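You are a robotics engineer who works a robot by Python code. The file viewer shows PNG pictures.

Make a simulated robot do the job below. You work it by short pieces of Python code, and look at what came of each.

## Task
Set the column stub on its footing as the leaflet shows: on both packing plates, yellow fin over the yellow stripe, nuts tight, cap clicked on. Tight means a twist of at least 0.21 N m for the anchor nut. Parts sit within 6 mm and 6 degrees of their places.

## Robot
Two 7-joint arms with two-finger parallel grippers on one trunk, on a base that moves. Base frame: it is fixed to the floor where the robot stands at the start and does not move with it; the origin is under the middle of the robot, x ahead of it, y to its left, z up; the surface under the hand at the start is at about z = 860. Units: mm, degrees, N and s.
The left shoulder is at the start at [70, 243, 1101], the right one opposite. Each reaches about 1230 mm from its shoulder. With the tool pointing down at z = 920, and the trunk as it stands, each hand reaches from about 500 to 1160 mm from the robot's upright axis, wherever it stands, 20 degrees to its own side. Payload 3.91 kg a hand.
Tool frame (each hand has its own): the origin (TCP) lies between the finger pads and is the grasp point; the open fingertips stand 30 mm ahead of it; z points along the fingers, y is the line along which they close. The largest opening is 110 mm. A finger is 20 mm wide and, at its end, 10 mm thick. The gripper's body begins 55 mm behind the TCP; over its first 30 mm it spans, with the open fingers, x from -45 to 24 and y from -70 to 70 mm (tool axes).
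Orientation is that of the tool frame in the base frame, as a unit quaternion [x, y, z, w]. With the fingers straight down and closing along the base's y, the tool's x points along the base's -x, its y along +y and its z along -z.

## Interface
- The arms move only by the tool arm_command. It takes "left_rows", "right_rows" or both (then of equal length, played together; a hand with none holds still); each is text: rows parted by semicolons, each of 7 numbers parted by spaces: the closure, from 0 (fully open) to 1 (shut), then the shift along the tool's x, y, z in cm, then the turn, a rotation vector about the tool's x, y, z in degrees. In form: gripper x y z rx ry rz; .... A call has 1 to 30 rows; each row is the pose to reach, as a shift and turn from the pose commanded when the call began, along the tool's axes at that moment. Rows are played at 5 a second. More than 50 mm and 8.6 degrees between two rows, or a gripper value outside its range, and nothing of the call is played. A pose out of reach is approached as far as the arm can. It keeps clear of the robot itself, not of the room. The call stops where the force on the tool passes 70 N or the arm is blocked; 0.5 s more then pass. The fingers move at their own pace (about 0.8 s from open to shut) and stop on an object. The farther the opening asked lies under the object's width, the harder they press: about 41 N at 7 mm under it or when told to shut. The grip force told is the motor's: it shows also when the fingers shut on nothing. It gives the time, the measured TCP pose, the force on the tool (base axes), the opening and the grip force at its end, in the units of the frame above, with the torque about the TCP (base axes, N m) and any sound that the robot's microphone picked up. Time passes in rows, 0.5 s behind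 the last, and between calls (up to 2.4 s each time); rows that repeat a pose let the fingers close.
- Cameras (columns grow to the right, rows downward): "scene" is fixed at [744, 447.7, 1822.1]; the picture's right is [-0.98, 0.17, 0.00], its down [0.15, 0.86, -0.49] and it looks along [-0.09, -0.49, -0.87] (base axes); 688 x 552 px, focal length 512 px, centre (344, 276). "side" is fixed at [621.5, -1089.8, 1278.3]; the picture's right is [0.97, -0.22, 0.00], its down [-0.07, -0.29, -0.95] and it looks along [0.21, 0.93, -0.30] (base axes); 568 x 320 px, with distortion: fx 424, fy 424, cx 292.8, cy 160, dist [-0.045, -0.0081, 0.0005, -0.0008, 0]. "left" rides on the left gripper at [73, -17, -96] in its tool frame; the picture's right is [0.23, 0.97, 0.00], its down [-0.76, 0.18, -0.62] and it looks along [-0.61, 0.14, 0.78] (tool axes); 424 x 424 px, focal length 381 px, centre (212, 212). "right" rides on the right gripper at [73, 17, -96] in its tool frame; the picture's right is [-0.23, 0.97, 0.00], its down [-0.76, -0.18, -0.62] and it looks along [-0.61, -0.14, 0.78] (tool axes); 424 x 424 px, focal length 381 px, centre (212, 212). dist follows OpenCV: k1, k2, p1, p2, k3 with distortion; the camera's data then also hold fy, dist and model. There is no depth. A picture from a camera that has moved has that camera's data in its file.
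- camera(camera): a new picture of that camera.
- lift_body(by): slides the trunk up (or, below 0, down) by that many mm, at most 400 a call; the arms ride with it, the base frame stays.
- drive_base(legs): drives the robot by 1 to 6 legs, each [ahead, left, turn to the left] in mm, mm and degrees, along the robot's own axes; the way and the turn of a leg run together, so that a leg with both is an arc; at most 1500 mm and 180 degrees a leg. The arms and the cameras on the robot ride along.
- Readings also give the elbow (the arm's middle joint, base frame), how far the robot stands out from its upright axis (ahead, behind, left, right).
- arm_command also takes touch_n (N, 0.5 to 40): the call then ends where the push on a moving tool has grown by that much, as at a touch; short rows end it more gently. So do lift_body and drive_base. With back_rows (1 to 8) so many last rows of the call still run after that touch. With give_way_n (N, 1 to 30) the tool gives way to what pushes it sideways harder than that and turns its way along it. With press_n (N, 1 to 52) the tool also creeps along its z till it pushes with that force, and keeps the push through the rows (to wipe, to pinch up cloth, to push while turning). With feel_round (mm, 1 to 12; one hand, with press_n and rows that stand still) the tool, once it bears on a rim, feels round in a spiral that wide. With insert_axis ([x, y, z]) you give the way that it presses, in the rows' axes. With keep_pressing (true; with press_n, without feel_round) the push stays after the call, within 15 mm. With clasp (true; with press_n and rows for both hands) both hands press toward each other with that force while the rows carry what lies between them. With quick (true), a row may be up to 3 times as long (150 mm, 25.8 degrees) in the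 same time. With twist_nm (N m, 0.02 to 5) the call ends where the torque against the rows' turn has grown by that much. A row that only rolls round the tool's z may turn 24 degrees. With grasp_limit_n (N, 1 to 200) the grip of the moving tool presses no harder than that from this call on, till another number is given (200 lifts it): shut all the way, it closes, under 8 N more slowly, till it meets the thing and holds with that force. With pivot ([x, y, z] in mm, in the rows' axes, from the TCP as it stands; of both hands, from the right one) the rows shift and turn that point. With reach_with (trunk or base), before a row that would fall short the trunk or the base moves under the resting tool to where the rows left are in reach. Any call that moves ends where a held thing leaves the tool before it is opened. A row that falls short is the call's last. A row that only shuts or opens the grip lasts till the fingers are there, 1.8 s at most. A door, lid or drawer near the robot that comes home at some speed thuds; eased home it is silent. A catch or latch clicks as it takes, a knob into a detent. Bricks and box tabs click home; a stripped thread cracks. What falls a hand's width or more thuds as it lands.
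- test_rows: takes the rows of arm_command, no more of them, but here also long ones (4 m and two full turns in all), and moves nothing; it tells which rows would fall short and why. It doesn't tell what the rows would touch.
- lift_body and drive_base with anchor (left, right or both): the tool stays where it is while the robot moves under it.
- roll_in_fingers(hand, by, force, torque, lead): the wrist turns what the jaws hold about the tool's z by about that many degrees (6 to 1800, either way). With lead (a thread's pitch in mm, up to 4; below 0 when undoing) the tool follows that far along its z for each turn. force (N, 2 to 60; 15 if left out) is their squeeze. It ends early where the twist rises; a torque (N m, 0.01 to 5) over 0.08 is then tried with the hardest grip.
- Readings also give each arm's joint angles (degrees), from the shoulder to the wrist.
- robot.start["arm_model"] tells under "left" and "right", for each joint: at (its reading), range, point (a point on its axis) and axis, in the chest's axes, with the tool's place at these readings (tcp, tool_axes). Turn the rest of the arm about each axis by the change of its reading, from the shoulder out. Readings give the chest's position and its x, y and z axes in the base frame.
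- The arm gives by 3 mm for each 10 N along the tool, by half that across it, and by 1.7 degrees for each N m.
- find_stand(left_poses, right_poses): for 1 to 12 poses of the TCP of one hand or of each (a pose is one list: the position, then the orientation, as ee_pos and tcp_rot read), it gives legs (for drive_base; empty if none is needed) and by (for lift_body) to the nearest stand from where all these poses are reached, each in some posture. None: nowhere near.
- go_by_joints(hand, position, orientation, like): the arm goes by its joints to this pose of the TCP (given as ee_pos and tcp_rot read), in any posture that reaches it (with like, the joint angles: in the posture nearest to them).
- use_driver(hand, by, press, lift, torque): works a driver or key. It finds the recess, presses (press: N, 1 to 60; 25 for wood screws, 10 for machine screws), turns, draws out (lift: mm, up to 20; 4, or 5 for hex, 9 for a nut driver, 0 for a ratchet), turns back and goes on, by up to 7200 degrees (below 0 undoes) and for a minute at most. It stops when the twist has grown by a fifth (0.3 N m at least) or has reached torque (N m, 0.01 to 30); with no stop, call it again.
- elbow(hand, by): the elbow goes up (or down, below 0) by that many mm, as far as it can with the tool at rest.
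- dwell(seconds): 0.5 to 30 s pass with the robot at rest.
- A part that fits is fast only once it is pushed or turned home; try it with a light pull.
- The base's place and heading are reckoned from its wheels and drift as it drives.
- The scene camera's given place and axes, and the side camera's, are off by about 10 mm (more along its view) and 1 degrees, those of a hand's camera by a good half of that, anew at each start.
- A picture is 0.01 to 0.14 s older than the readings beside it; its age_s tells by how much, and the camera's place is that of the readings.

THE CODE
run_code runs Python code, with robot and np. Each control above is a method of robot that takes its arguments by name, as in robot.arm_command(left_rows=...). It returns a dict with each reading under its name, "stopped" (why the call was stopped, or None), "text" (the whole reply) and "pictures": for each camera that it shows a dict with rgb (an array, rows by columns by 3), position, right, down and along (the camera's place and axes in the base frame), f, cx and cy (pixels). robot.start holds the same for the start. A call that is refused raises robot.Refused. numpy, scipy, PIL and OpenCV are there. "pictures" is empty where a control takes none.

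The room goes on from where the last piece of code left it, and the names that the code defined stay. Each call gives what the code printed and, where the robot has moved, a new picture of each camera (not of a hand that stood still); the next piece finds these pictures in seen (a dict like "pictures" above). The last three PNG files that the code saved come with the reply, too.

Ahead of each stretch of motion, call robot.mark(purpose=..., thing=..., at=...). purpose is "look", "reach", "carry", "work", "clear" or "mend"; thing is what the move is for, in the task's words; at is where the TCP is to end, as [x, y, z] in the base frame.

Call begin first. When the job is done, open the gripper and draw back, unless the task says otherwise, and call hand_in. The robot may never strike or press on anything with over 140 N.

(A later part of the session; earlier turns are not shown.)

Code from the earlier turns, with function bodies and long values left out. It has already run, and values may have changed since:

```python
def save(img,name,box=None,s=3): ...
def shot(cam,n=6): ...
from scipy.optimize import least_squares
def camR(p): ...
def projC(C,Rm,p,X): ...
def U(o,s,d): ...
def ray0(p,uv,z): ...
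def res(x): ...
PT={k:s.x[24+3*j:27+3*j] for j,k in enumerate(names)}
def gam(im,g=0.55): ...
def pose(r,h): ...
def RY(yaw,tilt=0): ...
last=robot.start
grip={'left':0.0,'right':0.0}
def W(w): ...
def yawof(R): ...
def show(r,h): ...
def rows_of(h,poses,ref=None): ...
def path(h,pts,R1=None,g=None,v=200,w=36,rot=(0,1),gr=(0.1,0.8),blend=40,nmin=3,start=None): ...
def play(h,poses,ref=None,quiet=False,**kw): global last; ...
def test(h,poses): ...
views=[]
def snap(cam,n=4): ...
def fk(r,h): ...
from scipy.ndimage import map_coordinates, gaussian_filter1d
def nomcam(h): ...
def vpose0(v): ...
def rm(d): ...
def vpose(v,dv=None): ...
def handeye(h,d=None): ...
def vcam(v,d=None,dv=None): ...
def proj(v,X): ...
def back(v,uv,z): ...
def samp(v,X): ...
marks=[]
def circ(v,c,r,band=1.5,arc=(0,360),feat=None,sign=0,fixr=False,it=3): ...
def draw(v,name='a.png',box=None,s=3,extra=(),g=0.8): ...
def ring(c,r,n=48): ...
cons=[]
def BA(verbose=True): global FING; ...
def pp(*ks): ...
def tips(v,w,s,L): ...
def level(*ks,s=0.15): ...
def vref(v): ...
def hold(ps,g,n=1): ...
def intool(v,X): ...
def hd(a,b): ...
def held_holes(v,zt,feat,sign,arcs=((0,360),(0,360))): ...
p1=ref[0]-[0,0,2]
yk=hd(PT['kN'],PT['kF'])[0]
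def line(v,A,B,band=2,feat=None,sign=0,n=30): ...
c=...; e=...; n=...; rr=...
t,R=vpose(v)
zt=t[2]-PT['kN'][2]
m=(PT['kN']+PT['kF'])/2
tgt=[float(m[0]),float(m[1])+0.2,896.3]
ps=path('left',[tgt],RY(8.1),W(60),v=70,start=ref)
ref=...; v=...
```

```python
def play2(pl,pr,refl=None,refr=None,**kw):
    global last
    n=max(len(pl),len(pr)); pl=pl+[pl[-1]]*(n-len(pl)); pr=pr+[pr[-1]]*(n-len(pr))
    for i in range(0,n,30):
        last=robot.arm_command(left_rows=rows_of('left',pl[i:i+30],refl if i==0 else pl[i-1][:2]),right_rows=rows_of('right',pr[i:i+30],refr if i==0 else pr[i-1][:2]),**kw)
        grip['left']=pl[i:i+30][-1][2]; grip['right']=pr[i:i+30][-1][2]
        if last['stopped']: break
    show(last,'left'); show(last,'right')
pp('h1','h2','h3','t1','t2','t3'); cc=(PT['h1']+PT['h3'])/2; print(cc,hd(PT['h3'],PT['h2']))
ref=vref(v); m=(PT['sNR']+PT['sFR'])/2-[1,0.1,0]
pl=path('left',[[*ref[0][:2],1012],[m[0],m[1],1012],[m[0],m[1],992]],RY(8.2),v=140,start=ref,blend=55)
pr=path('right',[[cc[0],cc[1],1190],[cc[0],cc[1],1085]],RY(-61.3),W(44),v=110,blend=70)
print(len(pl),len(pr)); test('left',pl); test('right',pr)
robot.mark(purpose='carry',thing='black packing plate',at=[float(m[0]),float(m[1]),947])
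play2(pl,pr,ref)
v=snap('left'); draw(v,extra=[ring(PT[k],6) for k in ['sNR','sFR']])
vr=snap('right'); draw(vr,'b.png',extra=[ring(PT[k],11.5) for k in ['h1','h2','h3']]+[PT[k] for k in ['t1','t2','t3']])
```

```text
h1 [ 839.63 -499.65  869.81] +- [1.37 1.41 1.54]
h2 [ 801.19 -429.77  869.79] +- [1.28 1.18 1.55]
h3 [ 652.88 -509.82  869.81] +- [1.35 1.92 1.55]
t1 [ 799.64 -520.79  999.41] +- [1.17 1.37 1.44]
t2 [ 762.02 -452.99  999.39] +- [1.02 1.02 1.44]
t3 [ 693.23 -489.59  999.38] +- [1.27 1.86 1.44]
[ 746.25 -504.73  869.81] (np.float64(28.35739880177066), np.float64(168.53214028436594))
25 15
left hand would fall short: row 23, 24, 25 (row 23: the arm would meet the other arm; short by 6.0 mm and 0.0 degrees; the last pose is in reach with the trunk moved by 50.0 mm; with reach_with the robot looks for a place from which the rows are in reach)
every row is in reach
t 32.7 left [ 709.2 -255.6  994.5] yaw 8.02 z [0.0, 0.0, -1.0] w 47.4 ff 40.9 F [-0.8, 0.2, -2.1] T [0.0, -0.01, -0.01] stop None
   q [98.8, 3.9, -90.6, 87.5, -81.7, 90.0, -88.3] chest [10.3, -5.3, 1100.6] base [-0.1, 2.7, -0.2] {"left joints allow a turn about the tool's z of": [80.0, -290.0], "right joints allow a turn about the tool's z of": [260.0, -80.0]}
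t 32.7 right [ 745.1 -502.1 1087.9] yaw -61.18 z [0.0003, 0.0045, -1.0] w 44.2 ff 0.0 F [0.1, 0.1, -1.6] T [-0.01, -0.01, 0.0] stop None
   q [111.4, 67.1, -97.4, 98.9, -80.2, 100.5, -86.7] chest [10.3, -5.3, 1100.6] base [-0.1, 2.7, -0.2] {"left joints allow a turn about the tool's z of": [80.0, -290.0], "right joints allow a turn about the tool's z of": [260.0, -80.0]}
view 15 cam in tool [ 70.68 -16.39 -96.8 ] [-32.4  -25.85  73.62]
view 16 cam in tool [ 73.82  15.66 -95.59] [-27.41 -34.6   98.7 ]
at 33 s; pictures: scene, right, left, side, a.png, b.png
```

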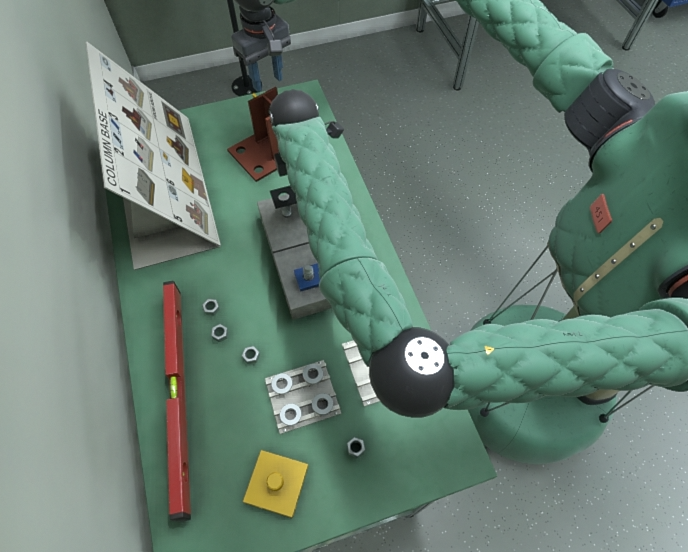

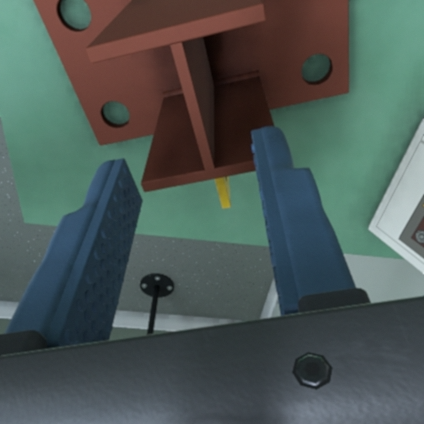

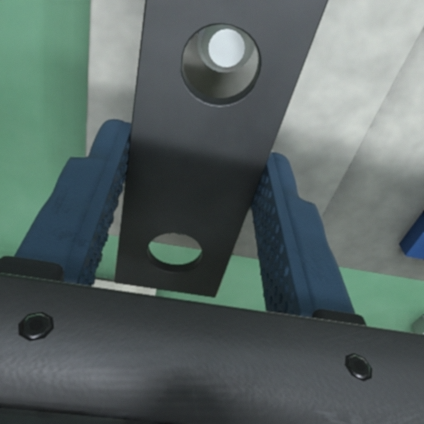

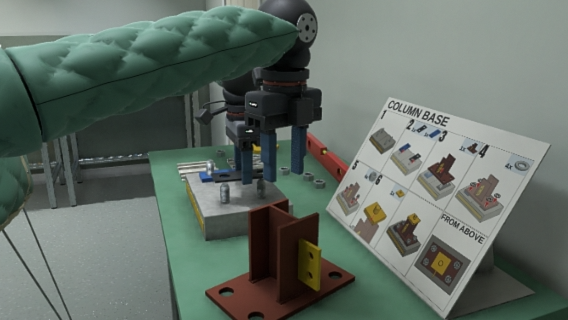

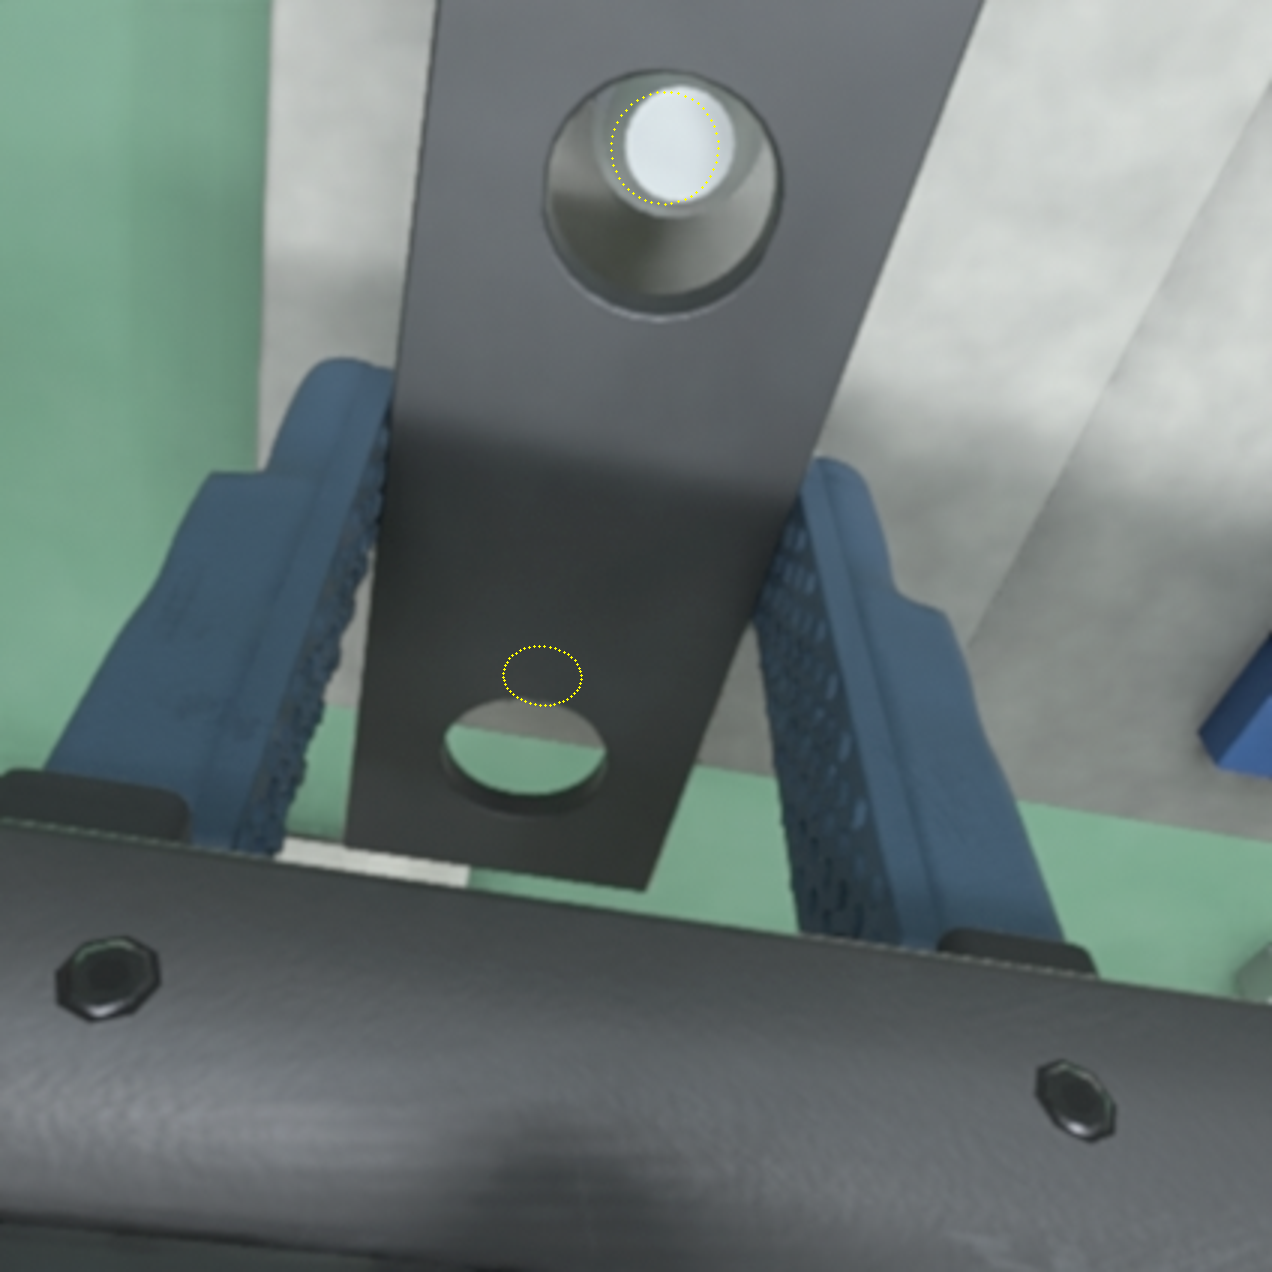

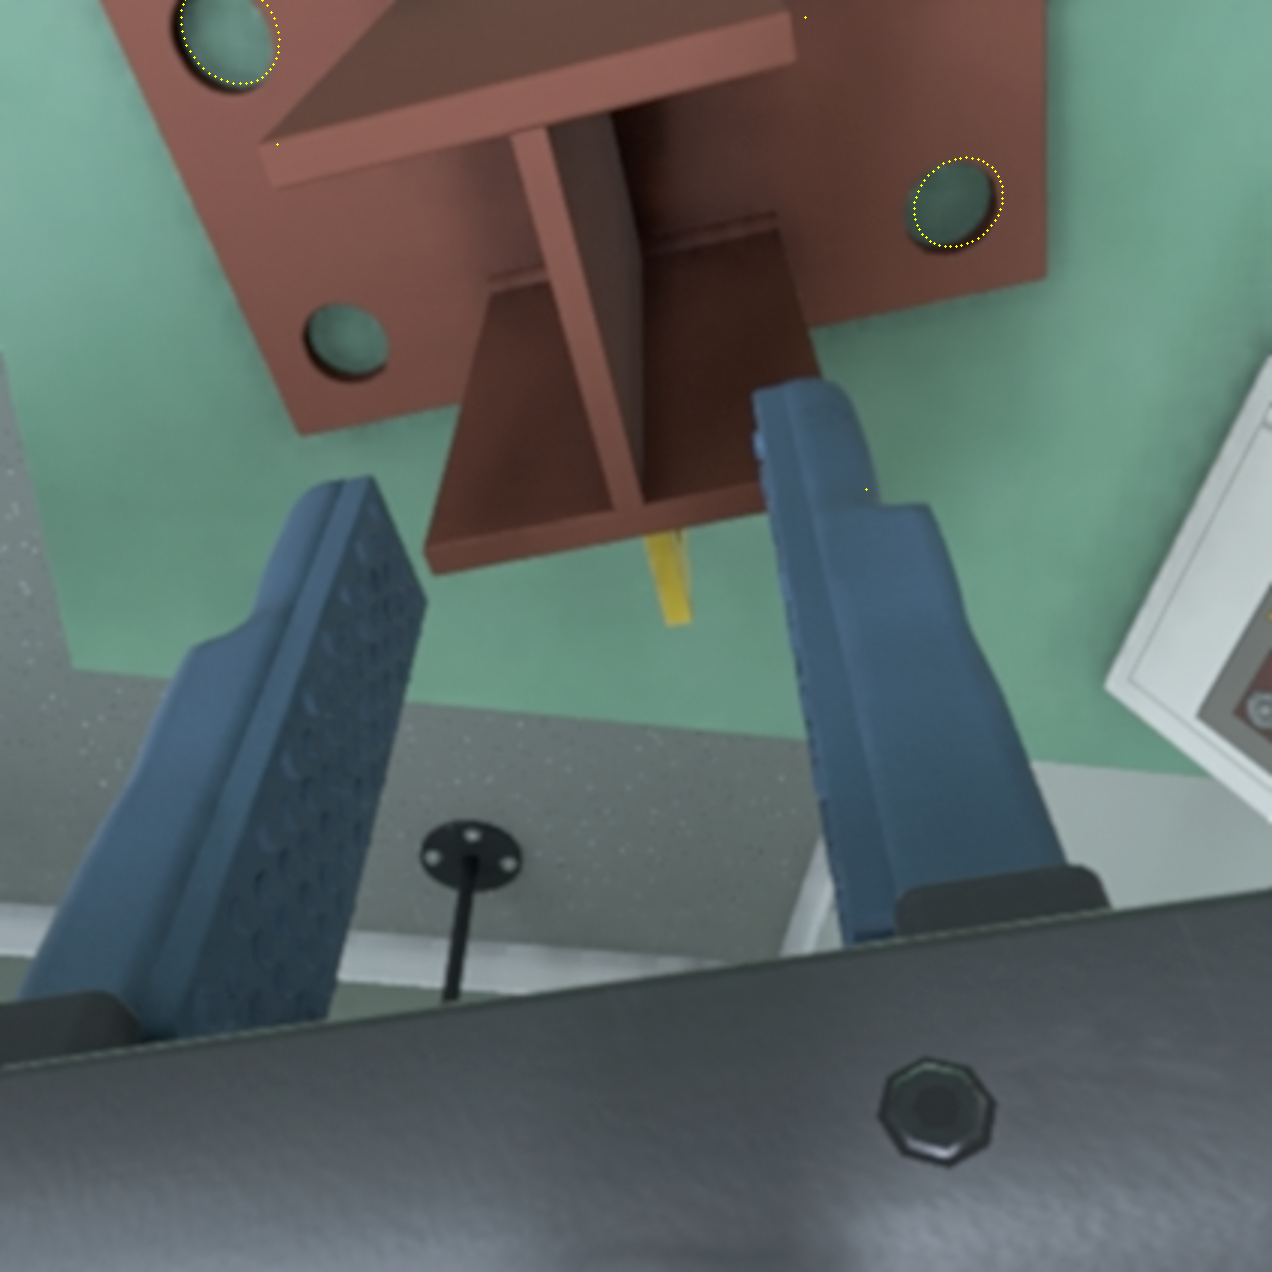

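```python
marks.clear()
c,rr,e,n=circ(v,back(v,(680/3,145/3),PT['sNR'][2])[0],6,feat=[1,1,1],sign=-1); print(c,rr,e,n); v['obs']['sNR']=(*proj(v,c)[0],0.3)
tips(vr,44.1,3,[(1,1,752,393),(1,-1,372,476),(-1,-1,428,600)])
vr['obs']=U((0,0),3,dict(h1=(953,207),h3=(226,37),p1=(1047,277),t3=(257,146),t2=(791,10)))
views[3]['obs']['t2']=(325/3.5,320/3.5)
views[1]['obs']['t3']=(*views[1]['obs']['t3'][:2],1); views[0]['obs']['t3']=(*views[0]['obs']['t3'][:2],1)
vr['obs']['h4']=(346/3,343/3); views[1]['obs']['h4']=(160+577/6,125+1152/6)
level('h1','h4')
def dist(a,b,d,s=0.15): cons.append(((a,b),lambda A,B:(np.linalg.norm(A-B)-d)/s))
for a,b in [('sNL','sFL'),('sNR','sFR'),('bN','bF'),('kN','kF'),('h1','h2'),('h3','h4')]: dist(a,b,80)
for a,b in [('sNL','sNR'),('sFL','sFR'),('h2','h3'),('h1','h4')]: dist(a,b,170)
for a,b in [('sNL','sFR'),('sFL','sNR'),('h1','h3'),('h2','h4')]: dist(a,b,np.hypot(80,170))
BA(); pp('sNL','sFL','sNR','sFR','fFL','fmid','h1','h2','h3','h4','t1','t2','t3','p1','p2','p3')
t,R=vpose(v)
E=[line(v,t+R@[45,s*24,20.5],t+R@[-60,s*24,20.5]) for s in (1,-1)]; print([intool(v,e) for e in E])
Hn=back(v,(663/3,199/3),t[2]-20.5)[0]
c,rr,e,n=circ(v,t+R@[39.3,0,20.5],11.7,band=1); print(c,rr,intool(v,c),Hn,t,yawof(vref(v)[1]))
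print(intool(v,back(v,np.array([(345,847),(647,891)])/3,t[2]-20.5)))
print(hd(PT['sNR'],PT['sFR']),hd(*back(v,np.array([(272,0),(258,460)])/3,PT['fmid'][2])))
draw(v)
```

```text
[ 670.59 -258.43  956.61] 6.105254365350924 0.030309900579935878 90
cost 56.2 dof 231 fing [ 9.49  0.85 30.  ] bad [((6, 'kcFR'), np.float64(-3.1))]
scene [ 5.92 -4.19  6.28 -0.17  0.12 -0.45] [4.01 2.39 2.76 0.16 0.23 0.08]
side [-2.55 -9.54  6.25 -0.89 -0.64 -0.13] [1.75 1.9  2.36 0.1  0.16 0.08]
left [ 1.63  5.43 -0.53 -0.3   0.11 -0.14] [0.42 0.34 0.69 0.11 0.13 0.09]
right [-3.32  6.42  7.05 -0.11  0.35  0.22] [0.46 0.39 0.63 0.13 0.14 0.11]
sNL [646.91 -90.55 957.09] +- [0.45 0.31 0.95]
sFL [726.13 -79.51 957.06] +- [0.48 0.34 0.95]
sNR [ 670.36 -258.92  957.07] +- [0.47 0.32 0.95]
sFR [ 749.59 -247.9   957.06] +- [0.47 0.36 0.95]
fFL [772.4  -17.45 907.1 ] +- [0.69 0.44 0.94]
fmid [ 791.32 -155.9   914.44] +- [0.66 0.45 0.91]
h1 [ 838.35 -500.42  869.45] +- [0.67 0.67 1.  ]
h2 [ 800.39 -430.    869.41] +- [0.68 0.64 1.01]
h3 [ 650.78 -510.61  869.43] +- [0.68 0.66 1.01]
h4 [ 688.68 -581.07  869.47] +- [0.75 0.63 1.01]
t1 [ 798.27 -520.96  999.74] +- [0.71 0.81 1.06]
t2 [ 760.21 -452.2   999.73] +- [0.5  0.48 1.06]
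t3 [ 690.51 -489.98  999.73] +- [0.55 0.6  1.06]
p1 [ 871.3 -510.6  869.4] +- [0.81 0.74 1.01]
p2 [ 809.89 -397.6   869.41] +- [0.79 0.73 1.01]
p3 [ 617.78 -502.14  869.39] +- [1.   1.51 1.01]
[array([[ 45.  ,  24.47,  20.5 ],
       [-60.  ,  23.86,  20.5 ]]), array([[ 45.  , -24.1 ,  20.5 ],
       [-60.  , -23.79,  20.5 ]])]
[ 671.89 -260.88  974.39] 11.866654283352474 [38.7   0.24 20.5 ] [ 671.49 -260.91  974.39] [ 710.23 -255.64  994.89] 8.110035096687115
[[-66.18 -23.5   20.53]
 [-66.02  23.98  20.47]]
(np.float64(7.912865640608656), np.float64(79.9977770031376)) (np.float64(8.249885677184121), np.float64(73.55189307833686))
at 33 s; pictures: a.png
```

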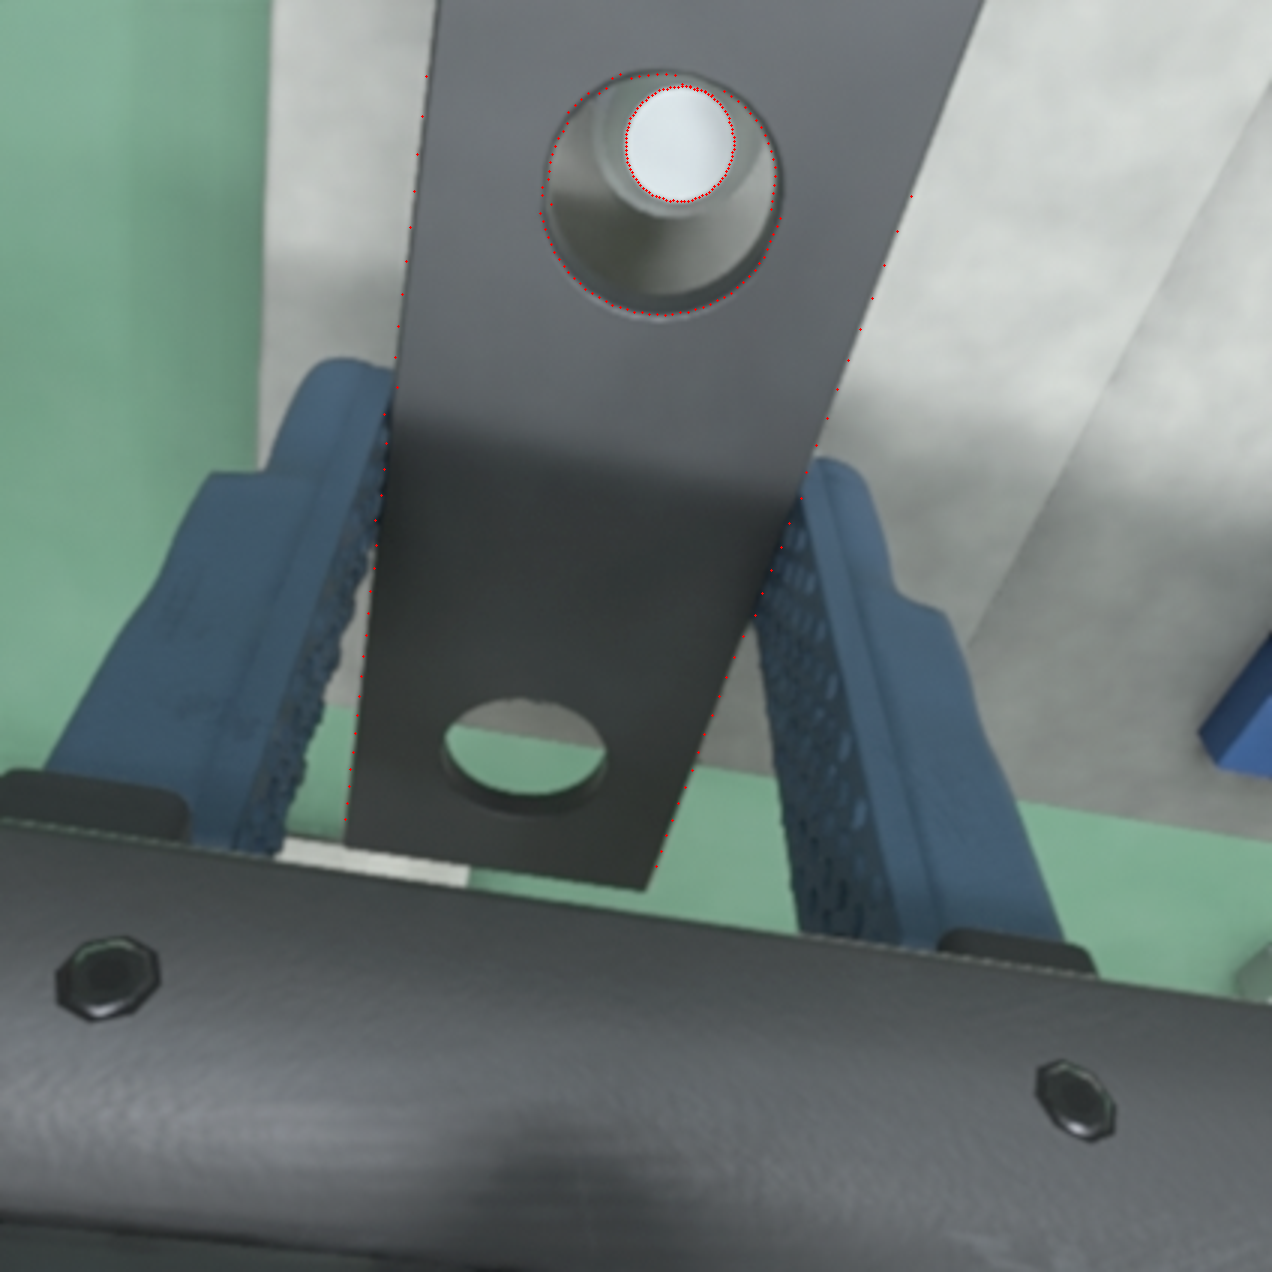

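```python
ref=vref(v); xy=ref[0][:2]+[-1.3,2.0]
robot.mark(purpose='carry',thing='black packing plate',at=[*map(float,xy),948])
ps=path('left',[[*xy,988],[*xy,948.3]],RY(8.05),v=25,start=ref,blend=3,rot=(0,0.25))
play('left',ps,ref,touch_n=7)
v=snap('left'); draw(v,s=2,extra=[ring(PT[k],6) for k in ['sNR','sFR']])
```

```text
t 35.7 left [ 708.3 -254.9  947.5] yaw 8.02 z [0.0, 0.0, -1.0] w 47.4 ff 41.3 F [0.2, 0.1, -2.5] T [-0.01, 0.04, 0.0] stop None
   q [96.3, 4.1, -92.5, 88.4, -84.2, 87.7, -87.8] chest [10.3, -5.3, 1100.6] base [-0.1, 2.7, -0.2] {"left joints allow a turn about the tool's z of": [80.0, -290.0]}
view 17 cam in tool [ 70.54 -15.4  -95.6 ] [-32.44 -25.78  73.67]
at 36 s; pictures: scene, left, side, a.png
```

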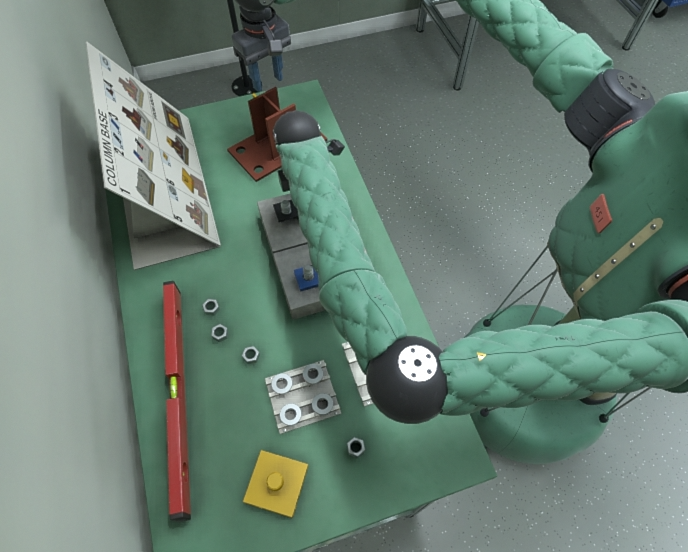

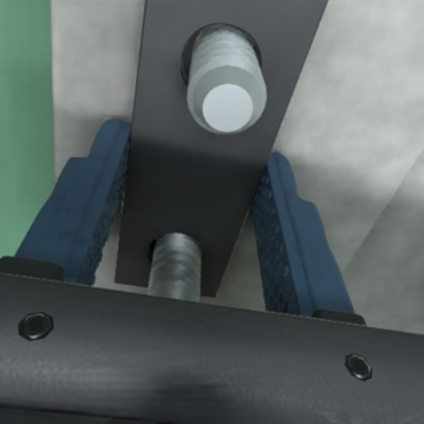

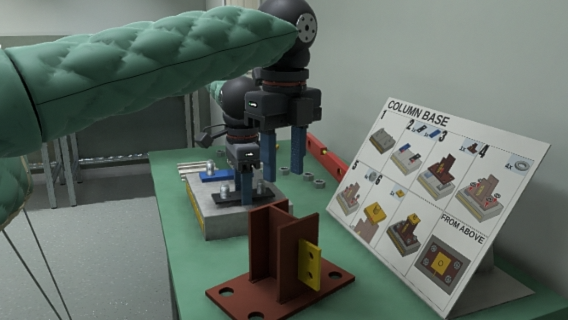

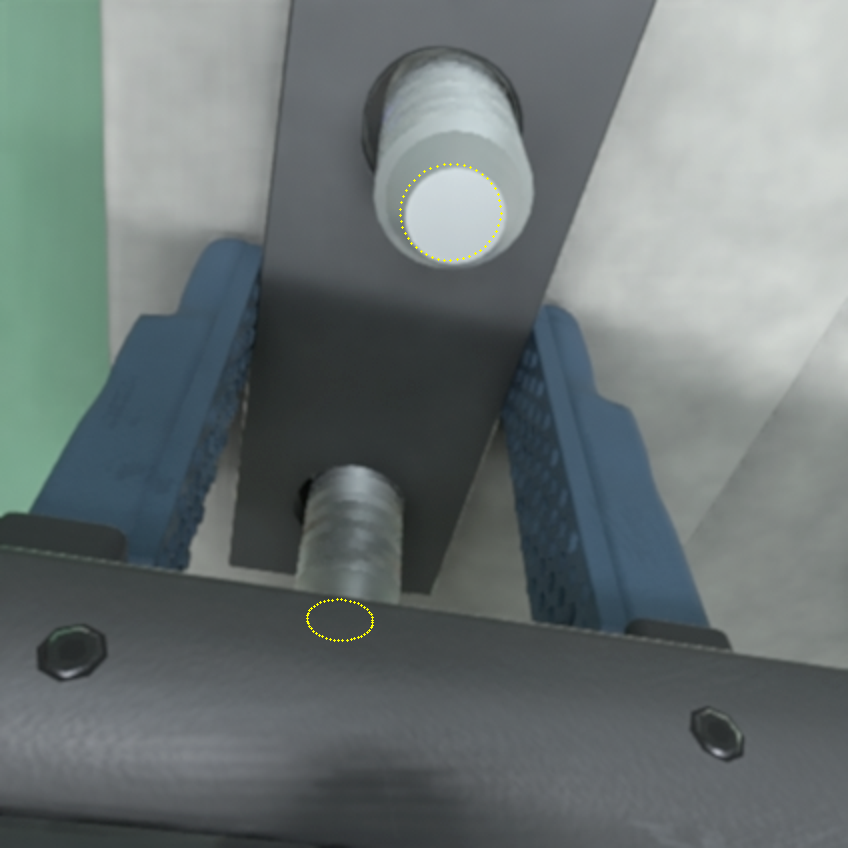

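```python
c,rr,e,n=circ(v,PT['sNR'],6,feat=[1,1,1],sign=-1); v['obs']['sNR']=(*proj(v,c)[0],0.3)
ref=vref(v)
robot.mark(purpose='clear',thing='black packing plate',at=ref[0].tolist())
play('left',[(ref[0],ref[1],W(60))],ref)
def tcp_for(G,R,zg): return np.array(G,float)-R.apply([0,0,zg] if np.isscalar(zg) else zg)
Rw=RY(8,-12); tl=tcp_for([*PT['wNR'][:2],872.3+35],Rw,26.3)
pl=path('left',[[*ref[0][:2],1015],[tl[0],tl[1],1010],tl],Rw,W(56),v=200,start=ref,blend=45,rot=(0.25,0.9))
refr=vref(vr); cc=np.mean([PT[k] for k in ['h1','h2','h3','h4']],0); yc=hd(PT['h3']+PT['h4'],PT['h2']+PT['h1'])[0]-90
Rc=RY(yc); tr=np.array([cc[0],cc[1],984])+Rc.apply([-2,0,0]); print(cc,yc,tr)
pr=path('right',[[tr[0],tr[1],1045],tr],Rc,W(30),v=70,start=refr)
pr=[(refr[0],refr[1],grip['right'])]*max(0,len(pl)-len(pr))+pr
robot.mark(purpose='reach',thing='column stub',at=tr.tolist())
play2(pl,pr,ref,refr)
v=snap('left'); vw=v; draw(v,extra=[ring(PT[k],20) for k in ['wNR','wNL','wFR','wFL']])
vr=snap('right'); draw(vr,'b.png',extra=[ring(PT[k],12) for k in ['h1','h2','h3','h4']])
```

```text
t 36.4 left [ 707.8 -254.6  947.8] yaw 8.02 z [0.0, 0.0, -1.0] w 59.7 ff 0.1 F [0.6, -0.1, -0.4] T [0.02, -0.02, 0.01] stop None
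   q [96.3, 4.1, -92.5, 88.4, -84.2, 87.8, -87.8] chest [10.1, -5.3, 1100.6] base [-0.1, 2.7, -0.2] {'left_mean force': [-0.13, 0.33, -0.65], 'right_mean force': [-0.1, 0.11, 0.09], "left joints allow a turn about the tool's z of": [80.0, -290.0]}
[ 744.55 -505.52  869.44] -61.68441389782014 [ 745.5  -507.28  984.  ]
t 40.2 left [739.2 108.3 933.7] yaw 7.70 z [0.1998, 0.0234, -0.9796] w 56.2 ff 0.0 F [-0.5, -0.7, 0.3] T [0.01, 0.02, 0.02] stop None
   q [97.1, 40.9, -95.9, 113.0, -97.6, 84.3, -99.6] chest [9.5, -2.3, 1100.9] base [-0.1, 2.7, -0.2] {"left joints allow a turn about the tool's z of": [70.0, -270.0], "right joints allow a turn about the tool's z of": [260.0, -80.0]}
t 40.2 right [ 747.1 -507.8  983.6] yaw -61.59 z [0.0031, 0.0052, -1.0] w 30.0 ff 0.1 F [0.0, 0.0, 0.2] T [0.03, 0.06, 0.02] stop None
   q [106.0, 69.0, -101.4, 100.9, -84.0, 91.9, -87.0] chest [9.5, -2.3, 1100.9] base [-0.1, 2.7, -0.2] {"left joints allow a turn about the tool's z of": [70.0, -270.0], "right joints allow a turn about the tool's z of": [260.0, -80.0]}
view 18 cam in tool [ 70.29 -15.97 -93.69] [-32.71 -25.8   73.75]
view 19 cam in tool [ 73.44  16.41 -96.59] [-27.44 -34.71  98.77]
at 40 s; pictures: scene, right, left, side, a.png, b.png
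```

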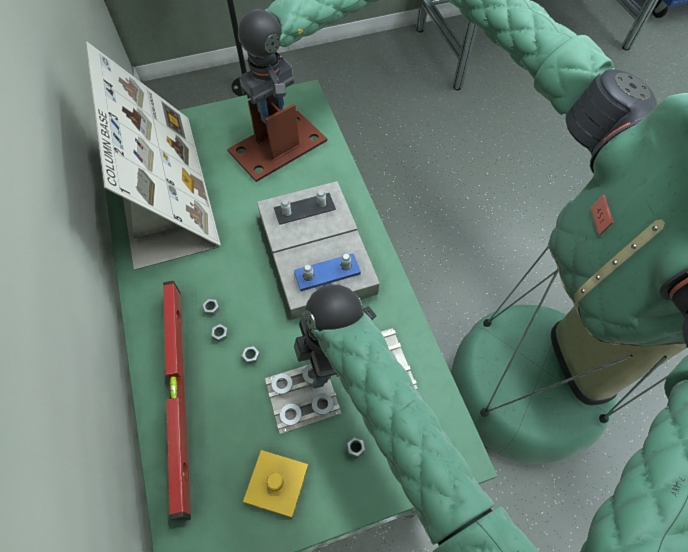

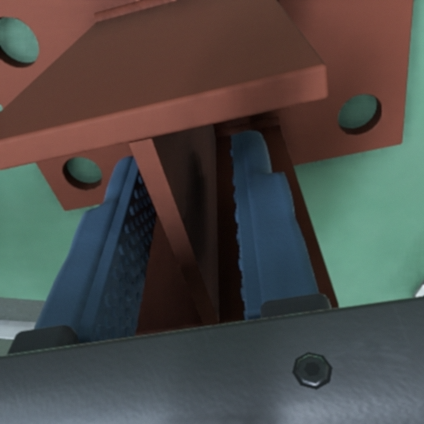

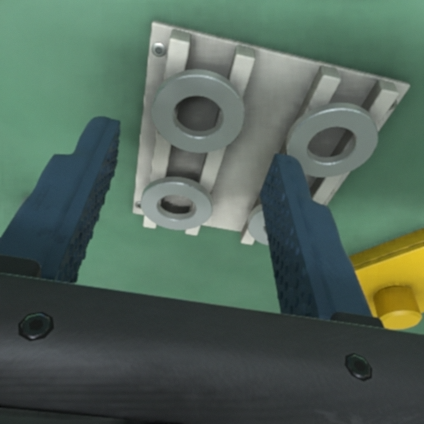

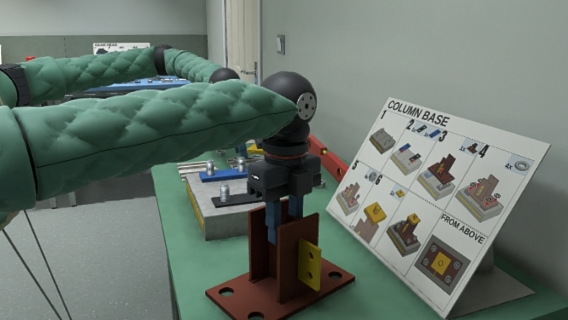

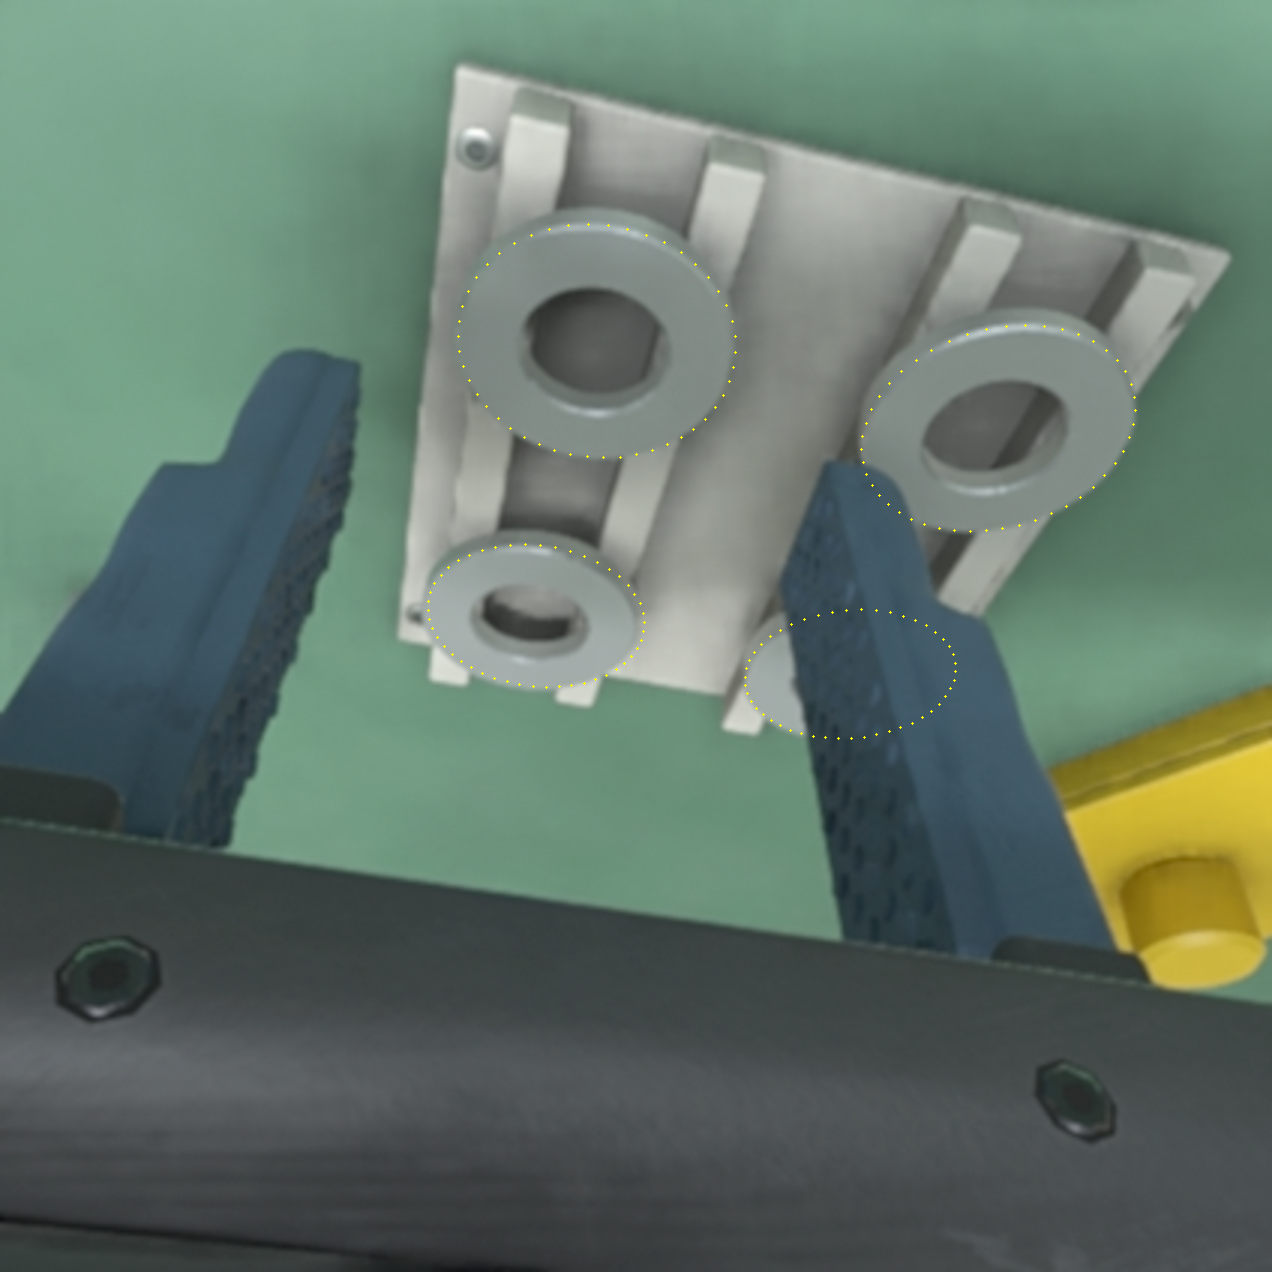

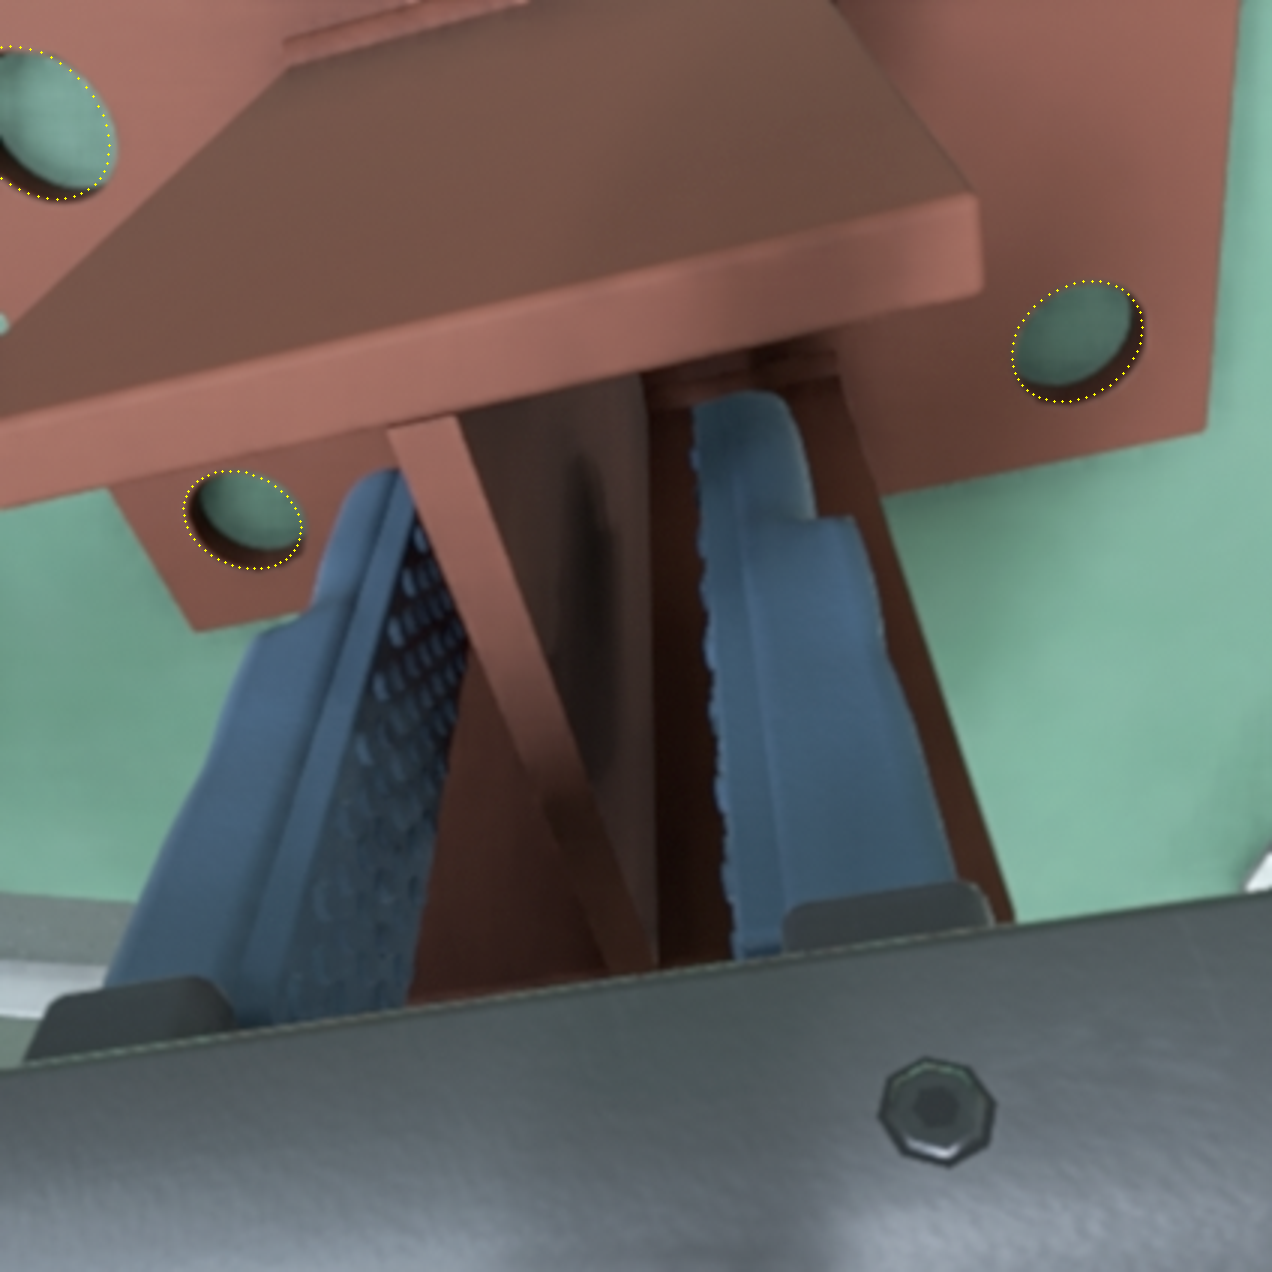

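```python
vr['obs']=U((0,0),3,dict(h1=(1077,345),h4=(243,522),p1=(1208,430),t2=(976,194)))
vw['obs']=U((0,0),3,dict(wNR=(596,353),wNL=(993,440),wFR=(531,621),rk1=(457,66)))
BA(); pp('h1','t2','wNR','wNL','wFR','wFL','rk1','sNL','sNR')
print('web',intool(vr,back(vr,np.array([(388,430),(457,416),(611,975),(656,968)])/3,PT['t2'][2])))
ref=vref(vr); cc=np.mean([PT[k] for k in ['h1','h2','h3','h4']],0); e=intool(vr,cc); print(e,ref[1].apply([0,0,1]).round(4).tolist())
wy=intool(vr,back(vr,np.array([(388,430),(457,416),(611,975),(656,968)])/3,PT['t2'][2]))[:,1].mean()
p1=ref[0]+ref[1].apply([0,wy,0])
robot.mark(purpose='reach',thing='column stub',at=p1.tolist())
play('right',[(p1,ref[1],W(14)),(p1,ref[1],1.0)],ref)
vg=snap('right')
robot.mark(purpose='carry',thing='column stub',at=[696,-169,1043])
ref=vref(vg)
play('right',path('right',[ref[0]+[0,0,24]],v=25,start=ref),ref)
vr=snap('right'); draw(vg,'b.png',s=2); draw(vr,'a.png',s=2)
```

```text
cost 63.8 dof 249 fing [ 9.48  0.83 30.01] bad [((6, 'kcFR'), np.float64(-3.0))]
scene [ 5.53 -4.37  6.2  -0.16  0.1  -0.44] [3.94 2.28 2.7  0.16 0.22 0.07]
side [-2.64 -9.6   6.57 -0.9  -0.66 -0.12] [1.63 1.75 2.29 0.1  0.16 0.08]
left [ 1.64  5.37 -0.42 -0.32  0.08 -0.16] [0.38 0.31 0.67 0.1  0.12 0.08]
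right [-3.41  6.36  7.07 -0.12  0.39  0.19] [0.43 0.35 0.61 0.11 0.13 0.1 ]
h1 [ 838.34 -500.42  869.5 ] +- [0.51 0.54 0.85]
t2 [ 760.29 -451.99  999.85] +- [0.42 0.42 0.97]
wNR [748.1  110.16 875.04] +- [0.59 0.4  0.84]
wNL [739.61 171.35 875.05] +- [0.59 0.47 0.84]
wFR [808.66 118.93 875.07] +- [0.74 0.49 0.84]
wFL [800.59 180.03 875.05] +- [0.78 0.57 0.85]
rk1 [723.21  81.18 860.76] +- [0.59 0.39 0.97]
sNL [646.82 -90.53 957.23] +- [0.43 0.29 0.9 ]
sNR [ 670.38 -258.85  957.22] +- [0.42 0.29 0.9 ]
web [[ 35.82  -2.7  -15.96]
 [ 35.73   2.41 -15.94]
 [-29.8   -2.8  -16.13]
 [-29.74   2.07 -16.11]]
[  2.8   -1.03 114.32] [0.0027, 0.0044, -1.0]
t 41.2 right [ 745.6 -507.8  983.4] yaw -61.59 z [0.0007, -0.0027, -1.0] w 5.0 ff 41.0 F [-1.8, -0.4, -0.2] T [-0.08, -0.16, -0.01] stop None
   q [106.0, 69.0, -101.5, 101.0, -84.3, 92.0, -86.8] chest [9.3, -2.4, 1101.0] base [-0.1, 2.7, -0.2] {"right joints allow a turn about the tool's z of": [260.0, -80.0]}
view 20 cam in tool [ 72.54  17.93 -95.61] [-27.45 -34.56  98.82]
t 43.1 right [ 746.6 -507.5 1005.3] yaw -61.69 z [-0.002, -0.0034, -1.0] w 5.0 ff 40.9 F [-0.7, 0.0, -37.2] T [0.05, -0.02, 0.04] stop None
   q [107.1, 68.9, -100.0, 101.1, -83.5, 94.5, -86.4] chest [12.5, -3.5, 1100.8] base [-0.1, 2.7, -0.2] {"right joints allow a turn about the tool's z of": [260.0, -80.0]}
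view 21 cam in tool [ 72.96  15.68 -96.8 ] [-27.44 -34.47  98.65]
at 43 s; pictures: scene, right, side, b.png, a.png
```

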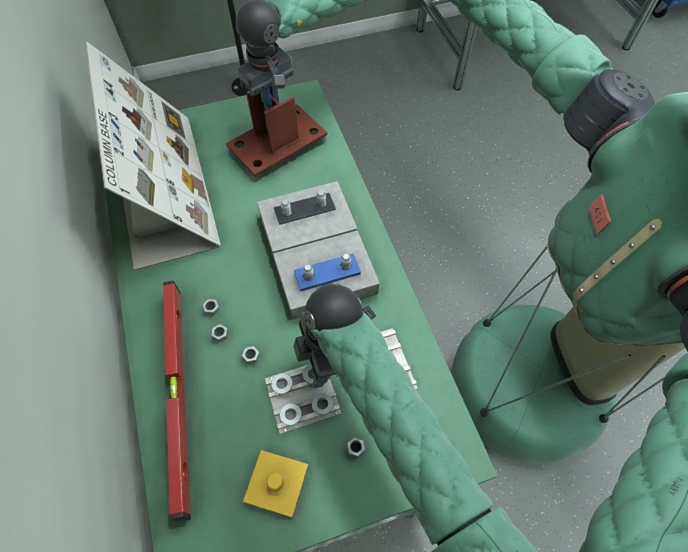

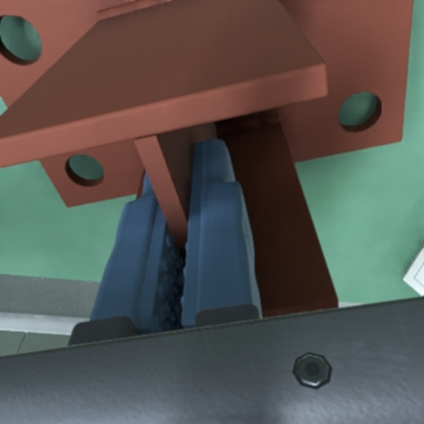

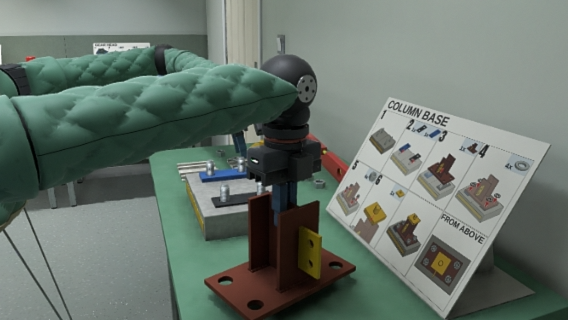

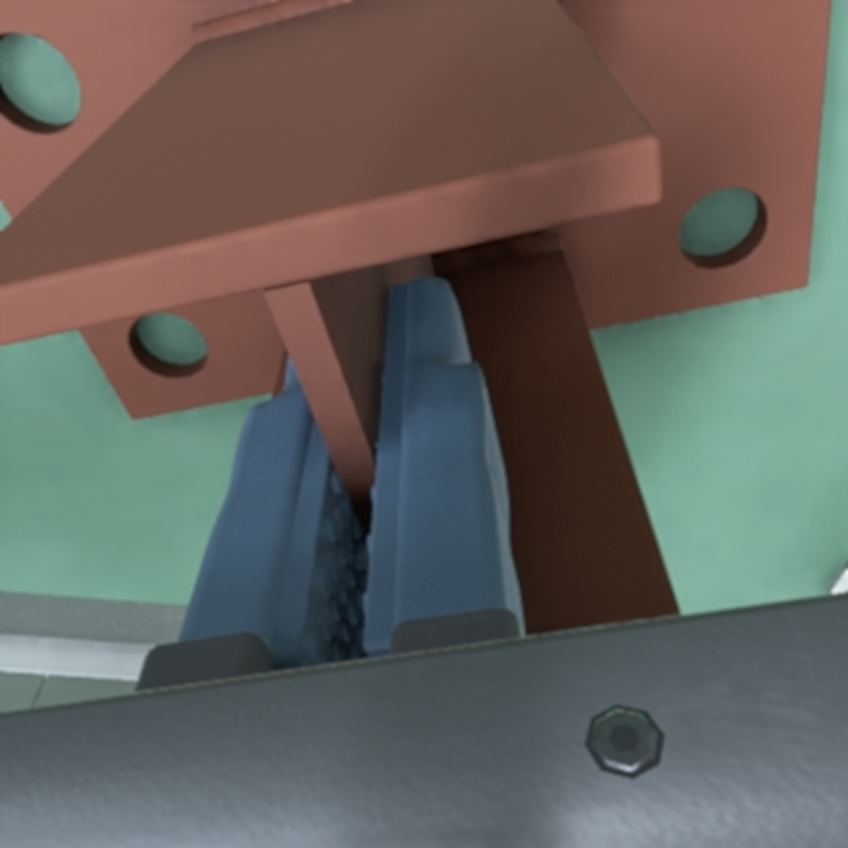

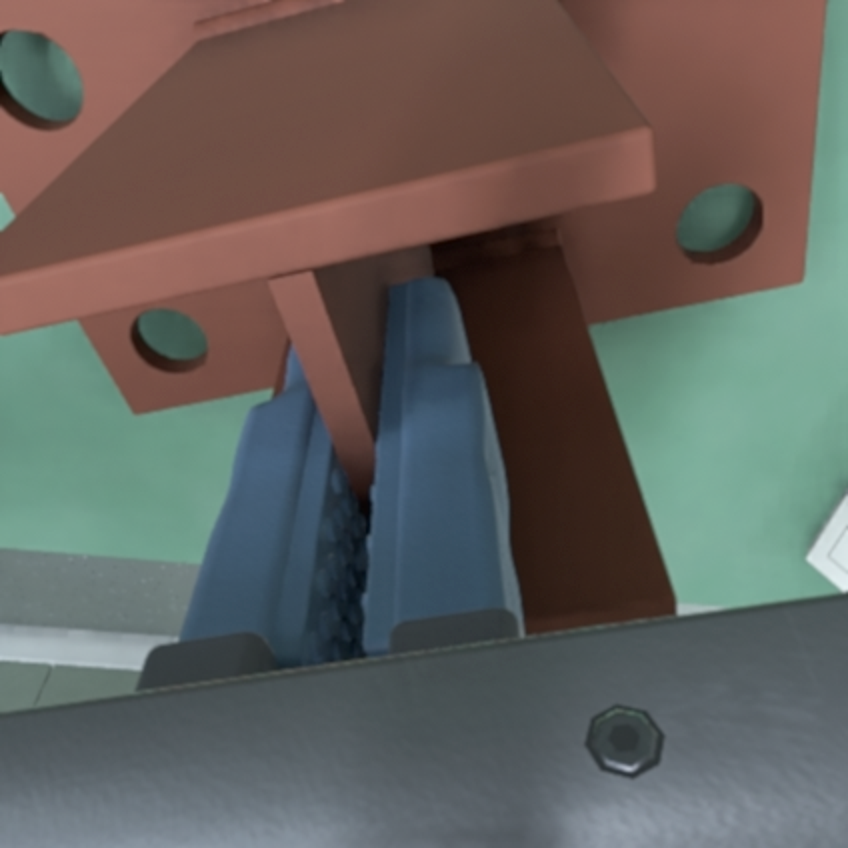

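```python
def coltop(v,z0):
    t,R=vpose(v); A,B=line(v,t+R@[35.8,-25,z0],t+R@[35.8,30,z0],band=3.5,feat=[1,1,1]); m=intool(v,(A+B)/2); c,M=handeye('right')
    return c[2]+(m[2]-c[2])*(35.8-c[0])/(m[0]-c[0])
print(coltop(vg,-16),coltop(vr,-14))
last=robot.dwell(seconds=0.8); show(last,'right')
vr=snap('right'); print(coltop(vr,-14))
```

```text
-16.391561928844567 -13.8478128960748
t 43.9 right [ 744.7 -507.3 1006.8] yaw -61.69 z [-0.002, -0.0034, -1.0] w 5.0 ff 41.2 F [-0.5, -0.5, -37.9] T [0.01, -0.02, 0.0] stop None
   q [107.1, 68.9, -100.0, 101.1, -83.5, 94.5, -86.5] chest [12.7, -3.7, 1100.8] base [-0.1, 2.7, -0.2] {'left_mean force': [0.09, 0.19, 0.34], 'right_mean force': [-0.02, 0.1, -37.54]}
view 22 cam in tool [ 70.97  17.9  -94.41] [-27.41 -34.58  98.7 ]
-13.841955928338834
at 44 s; pictures: scene, side
```

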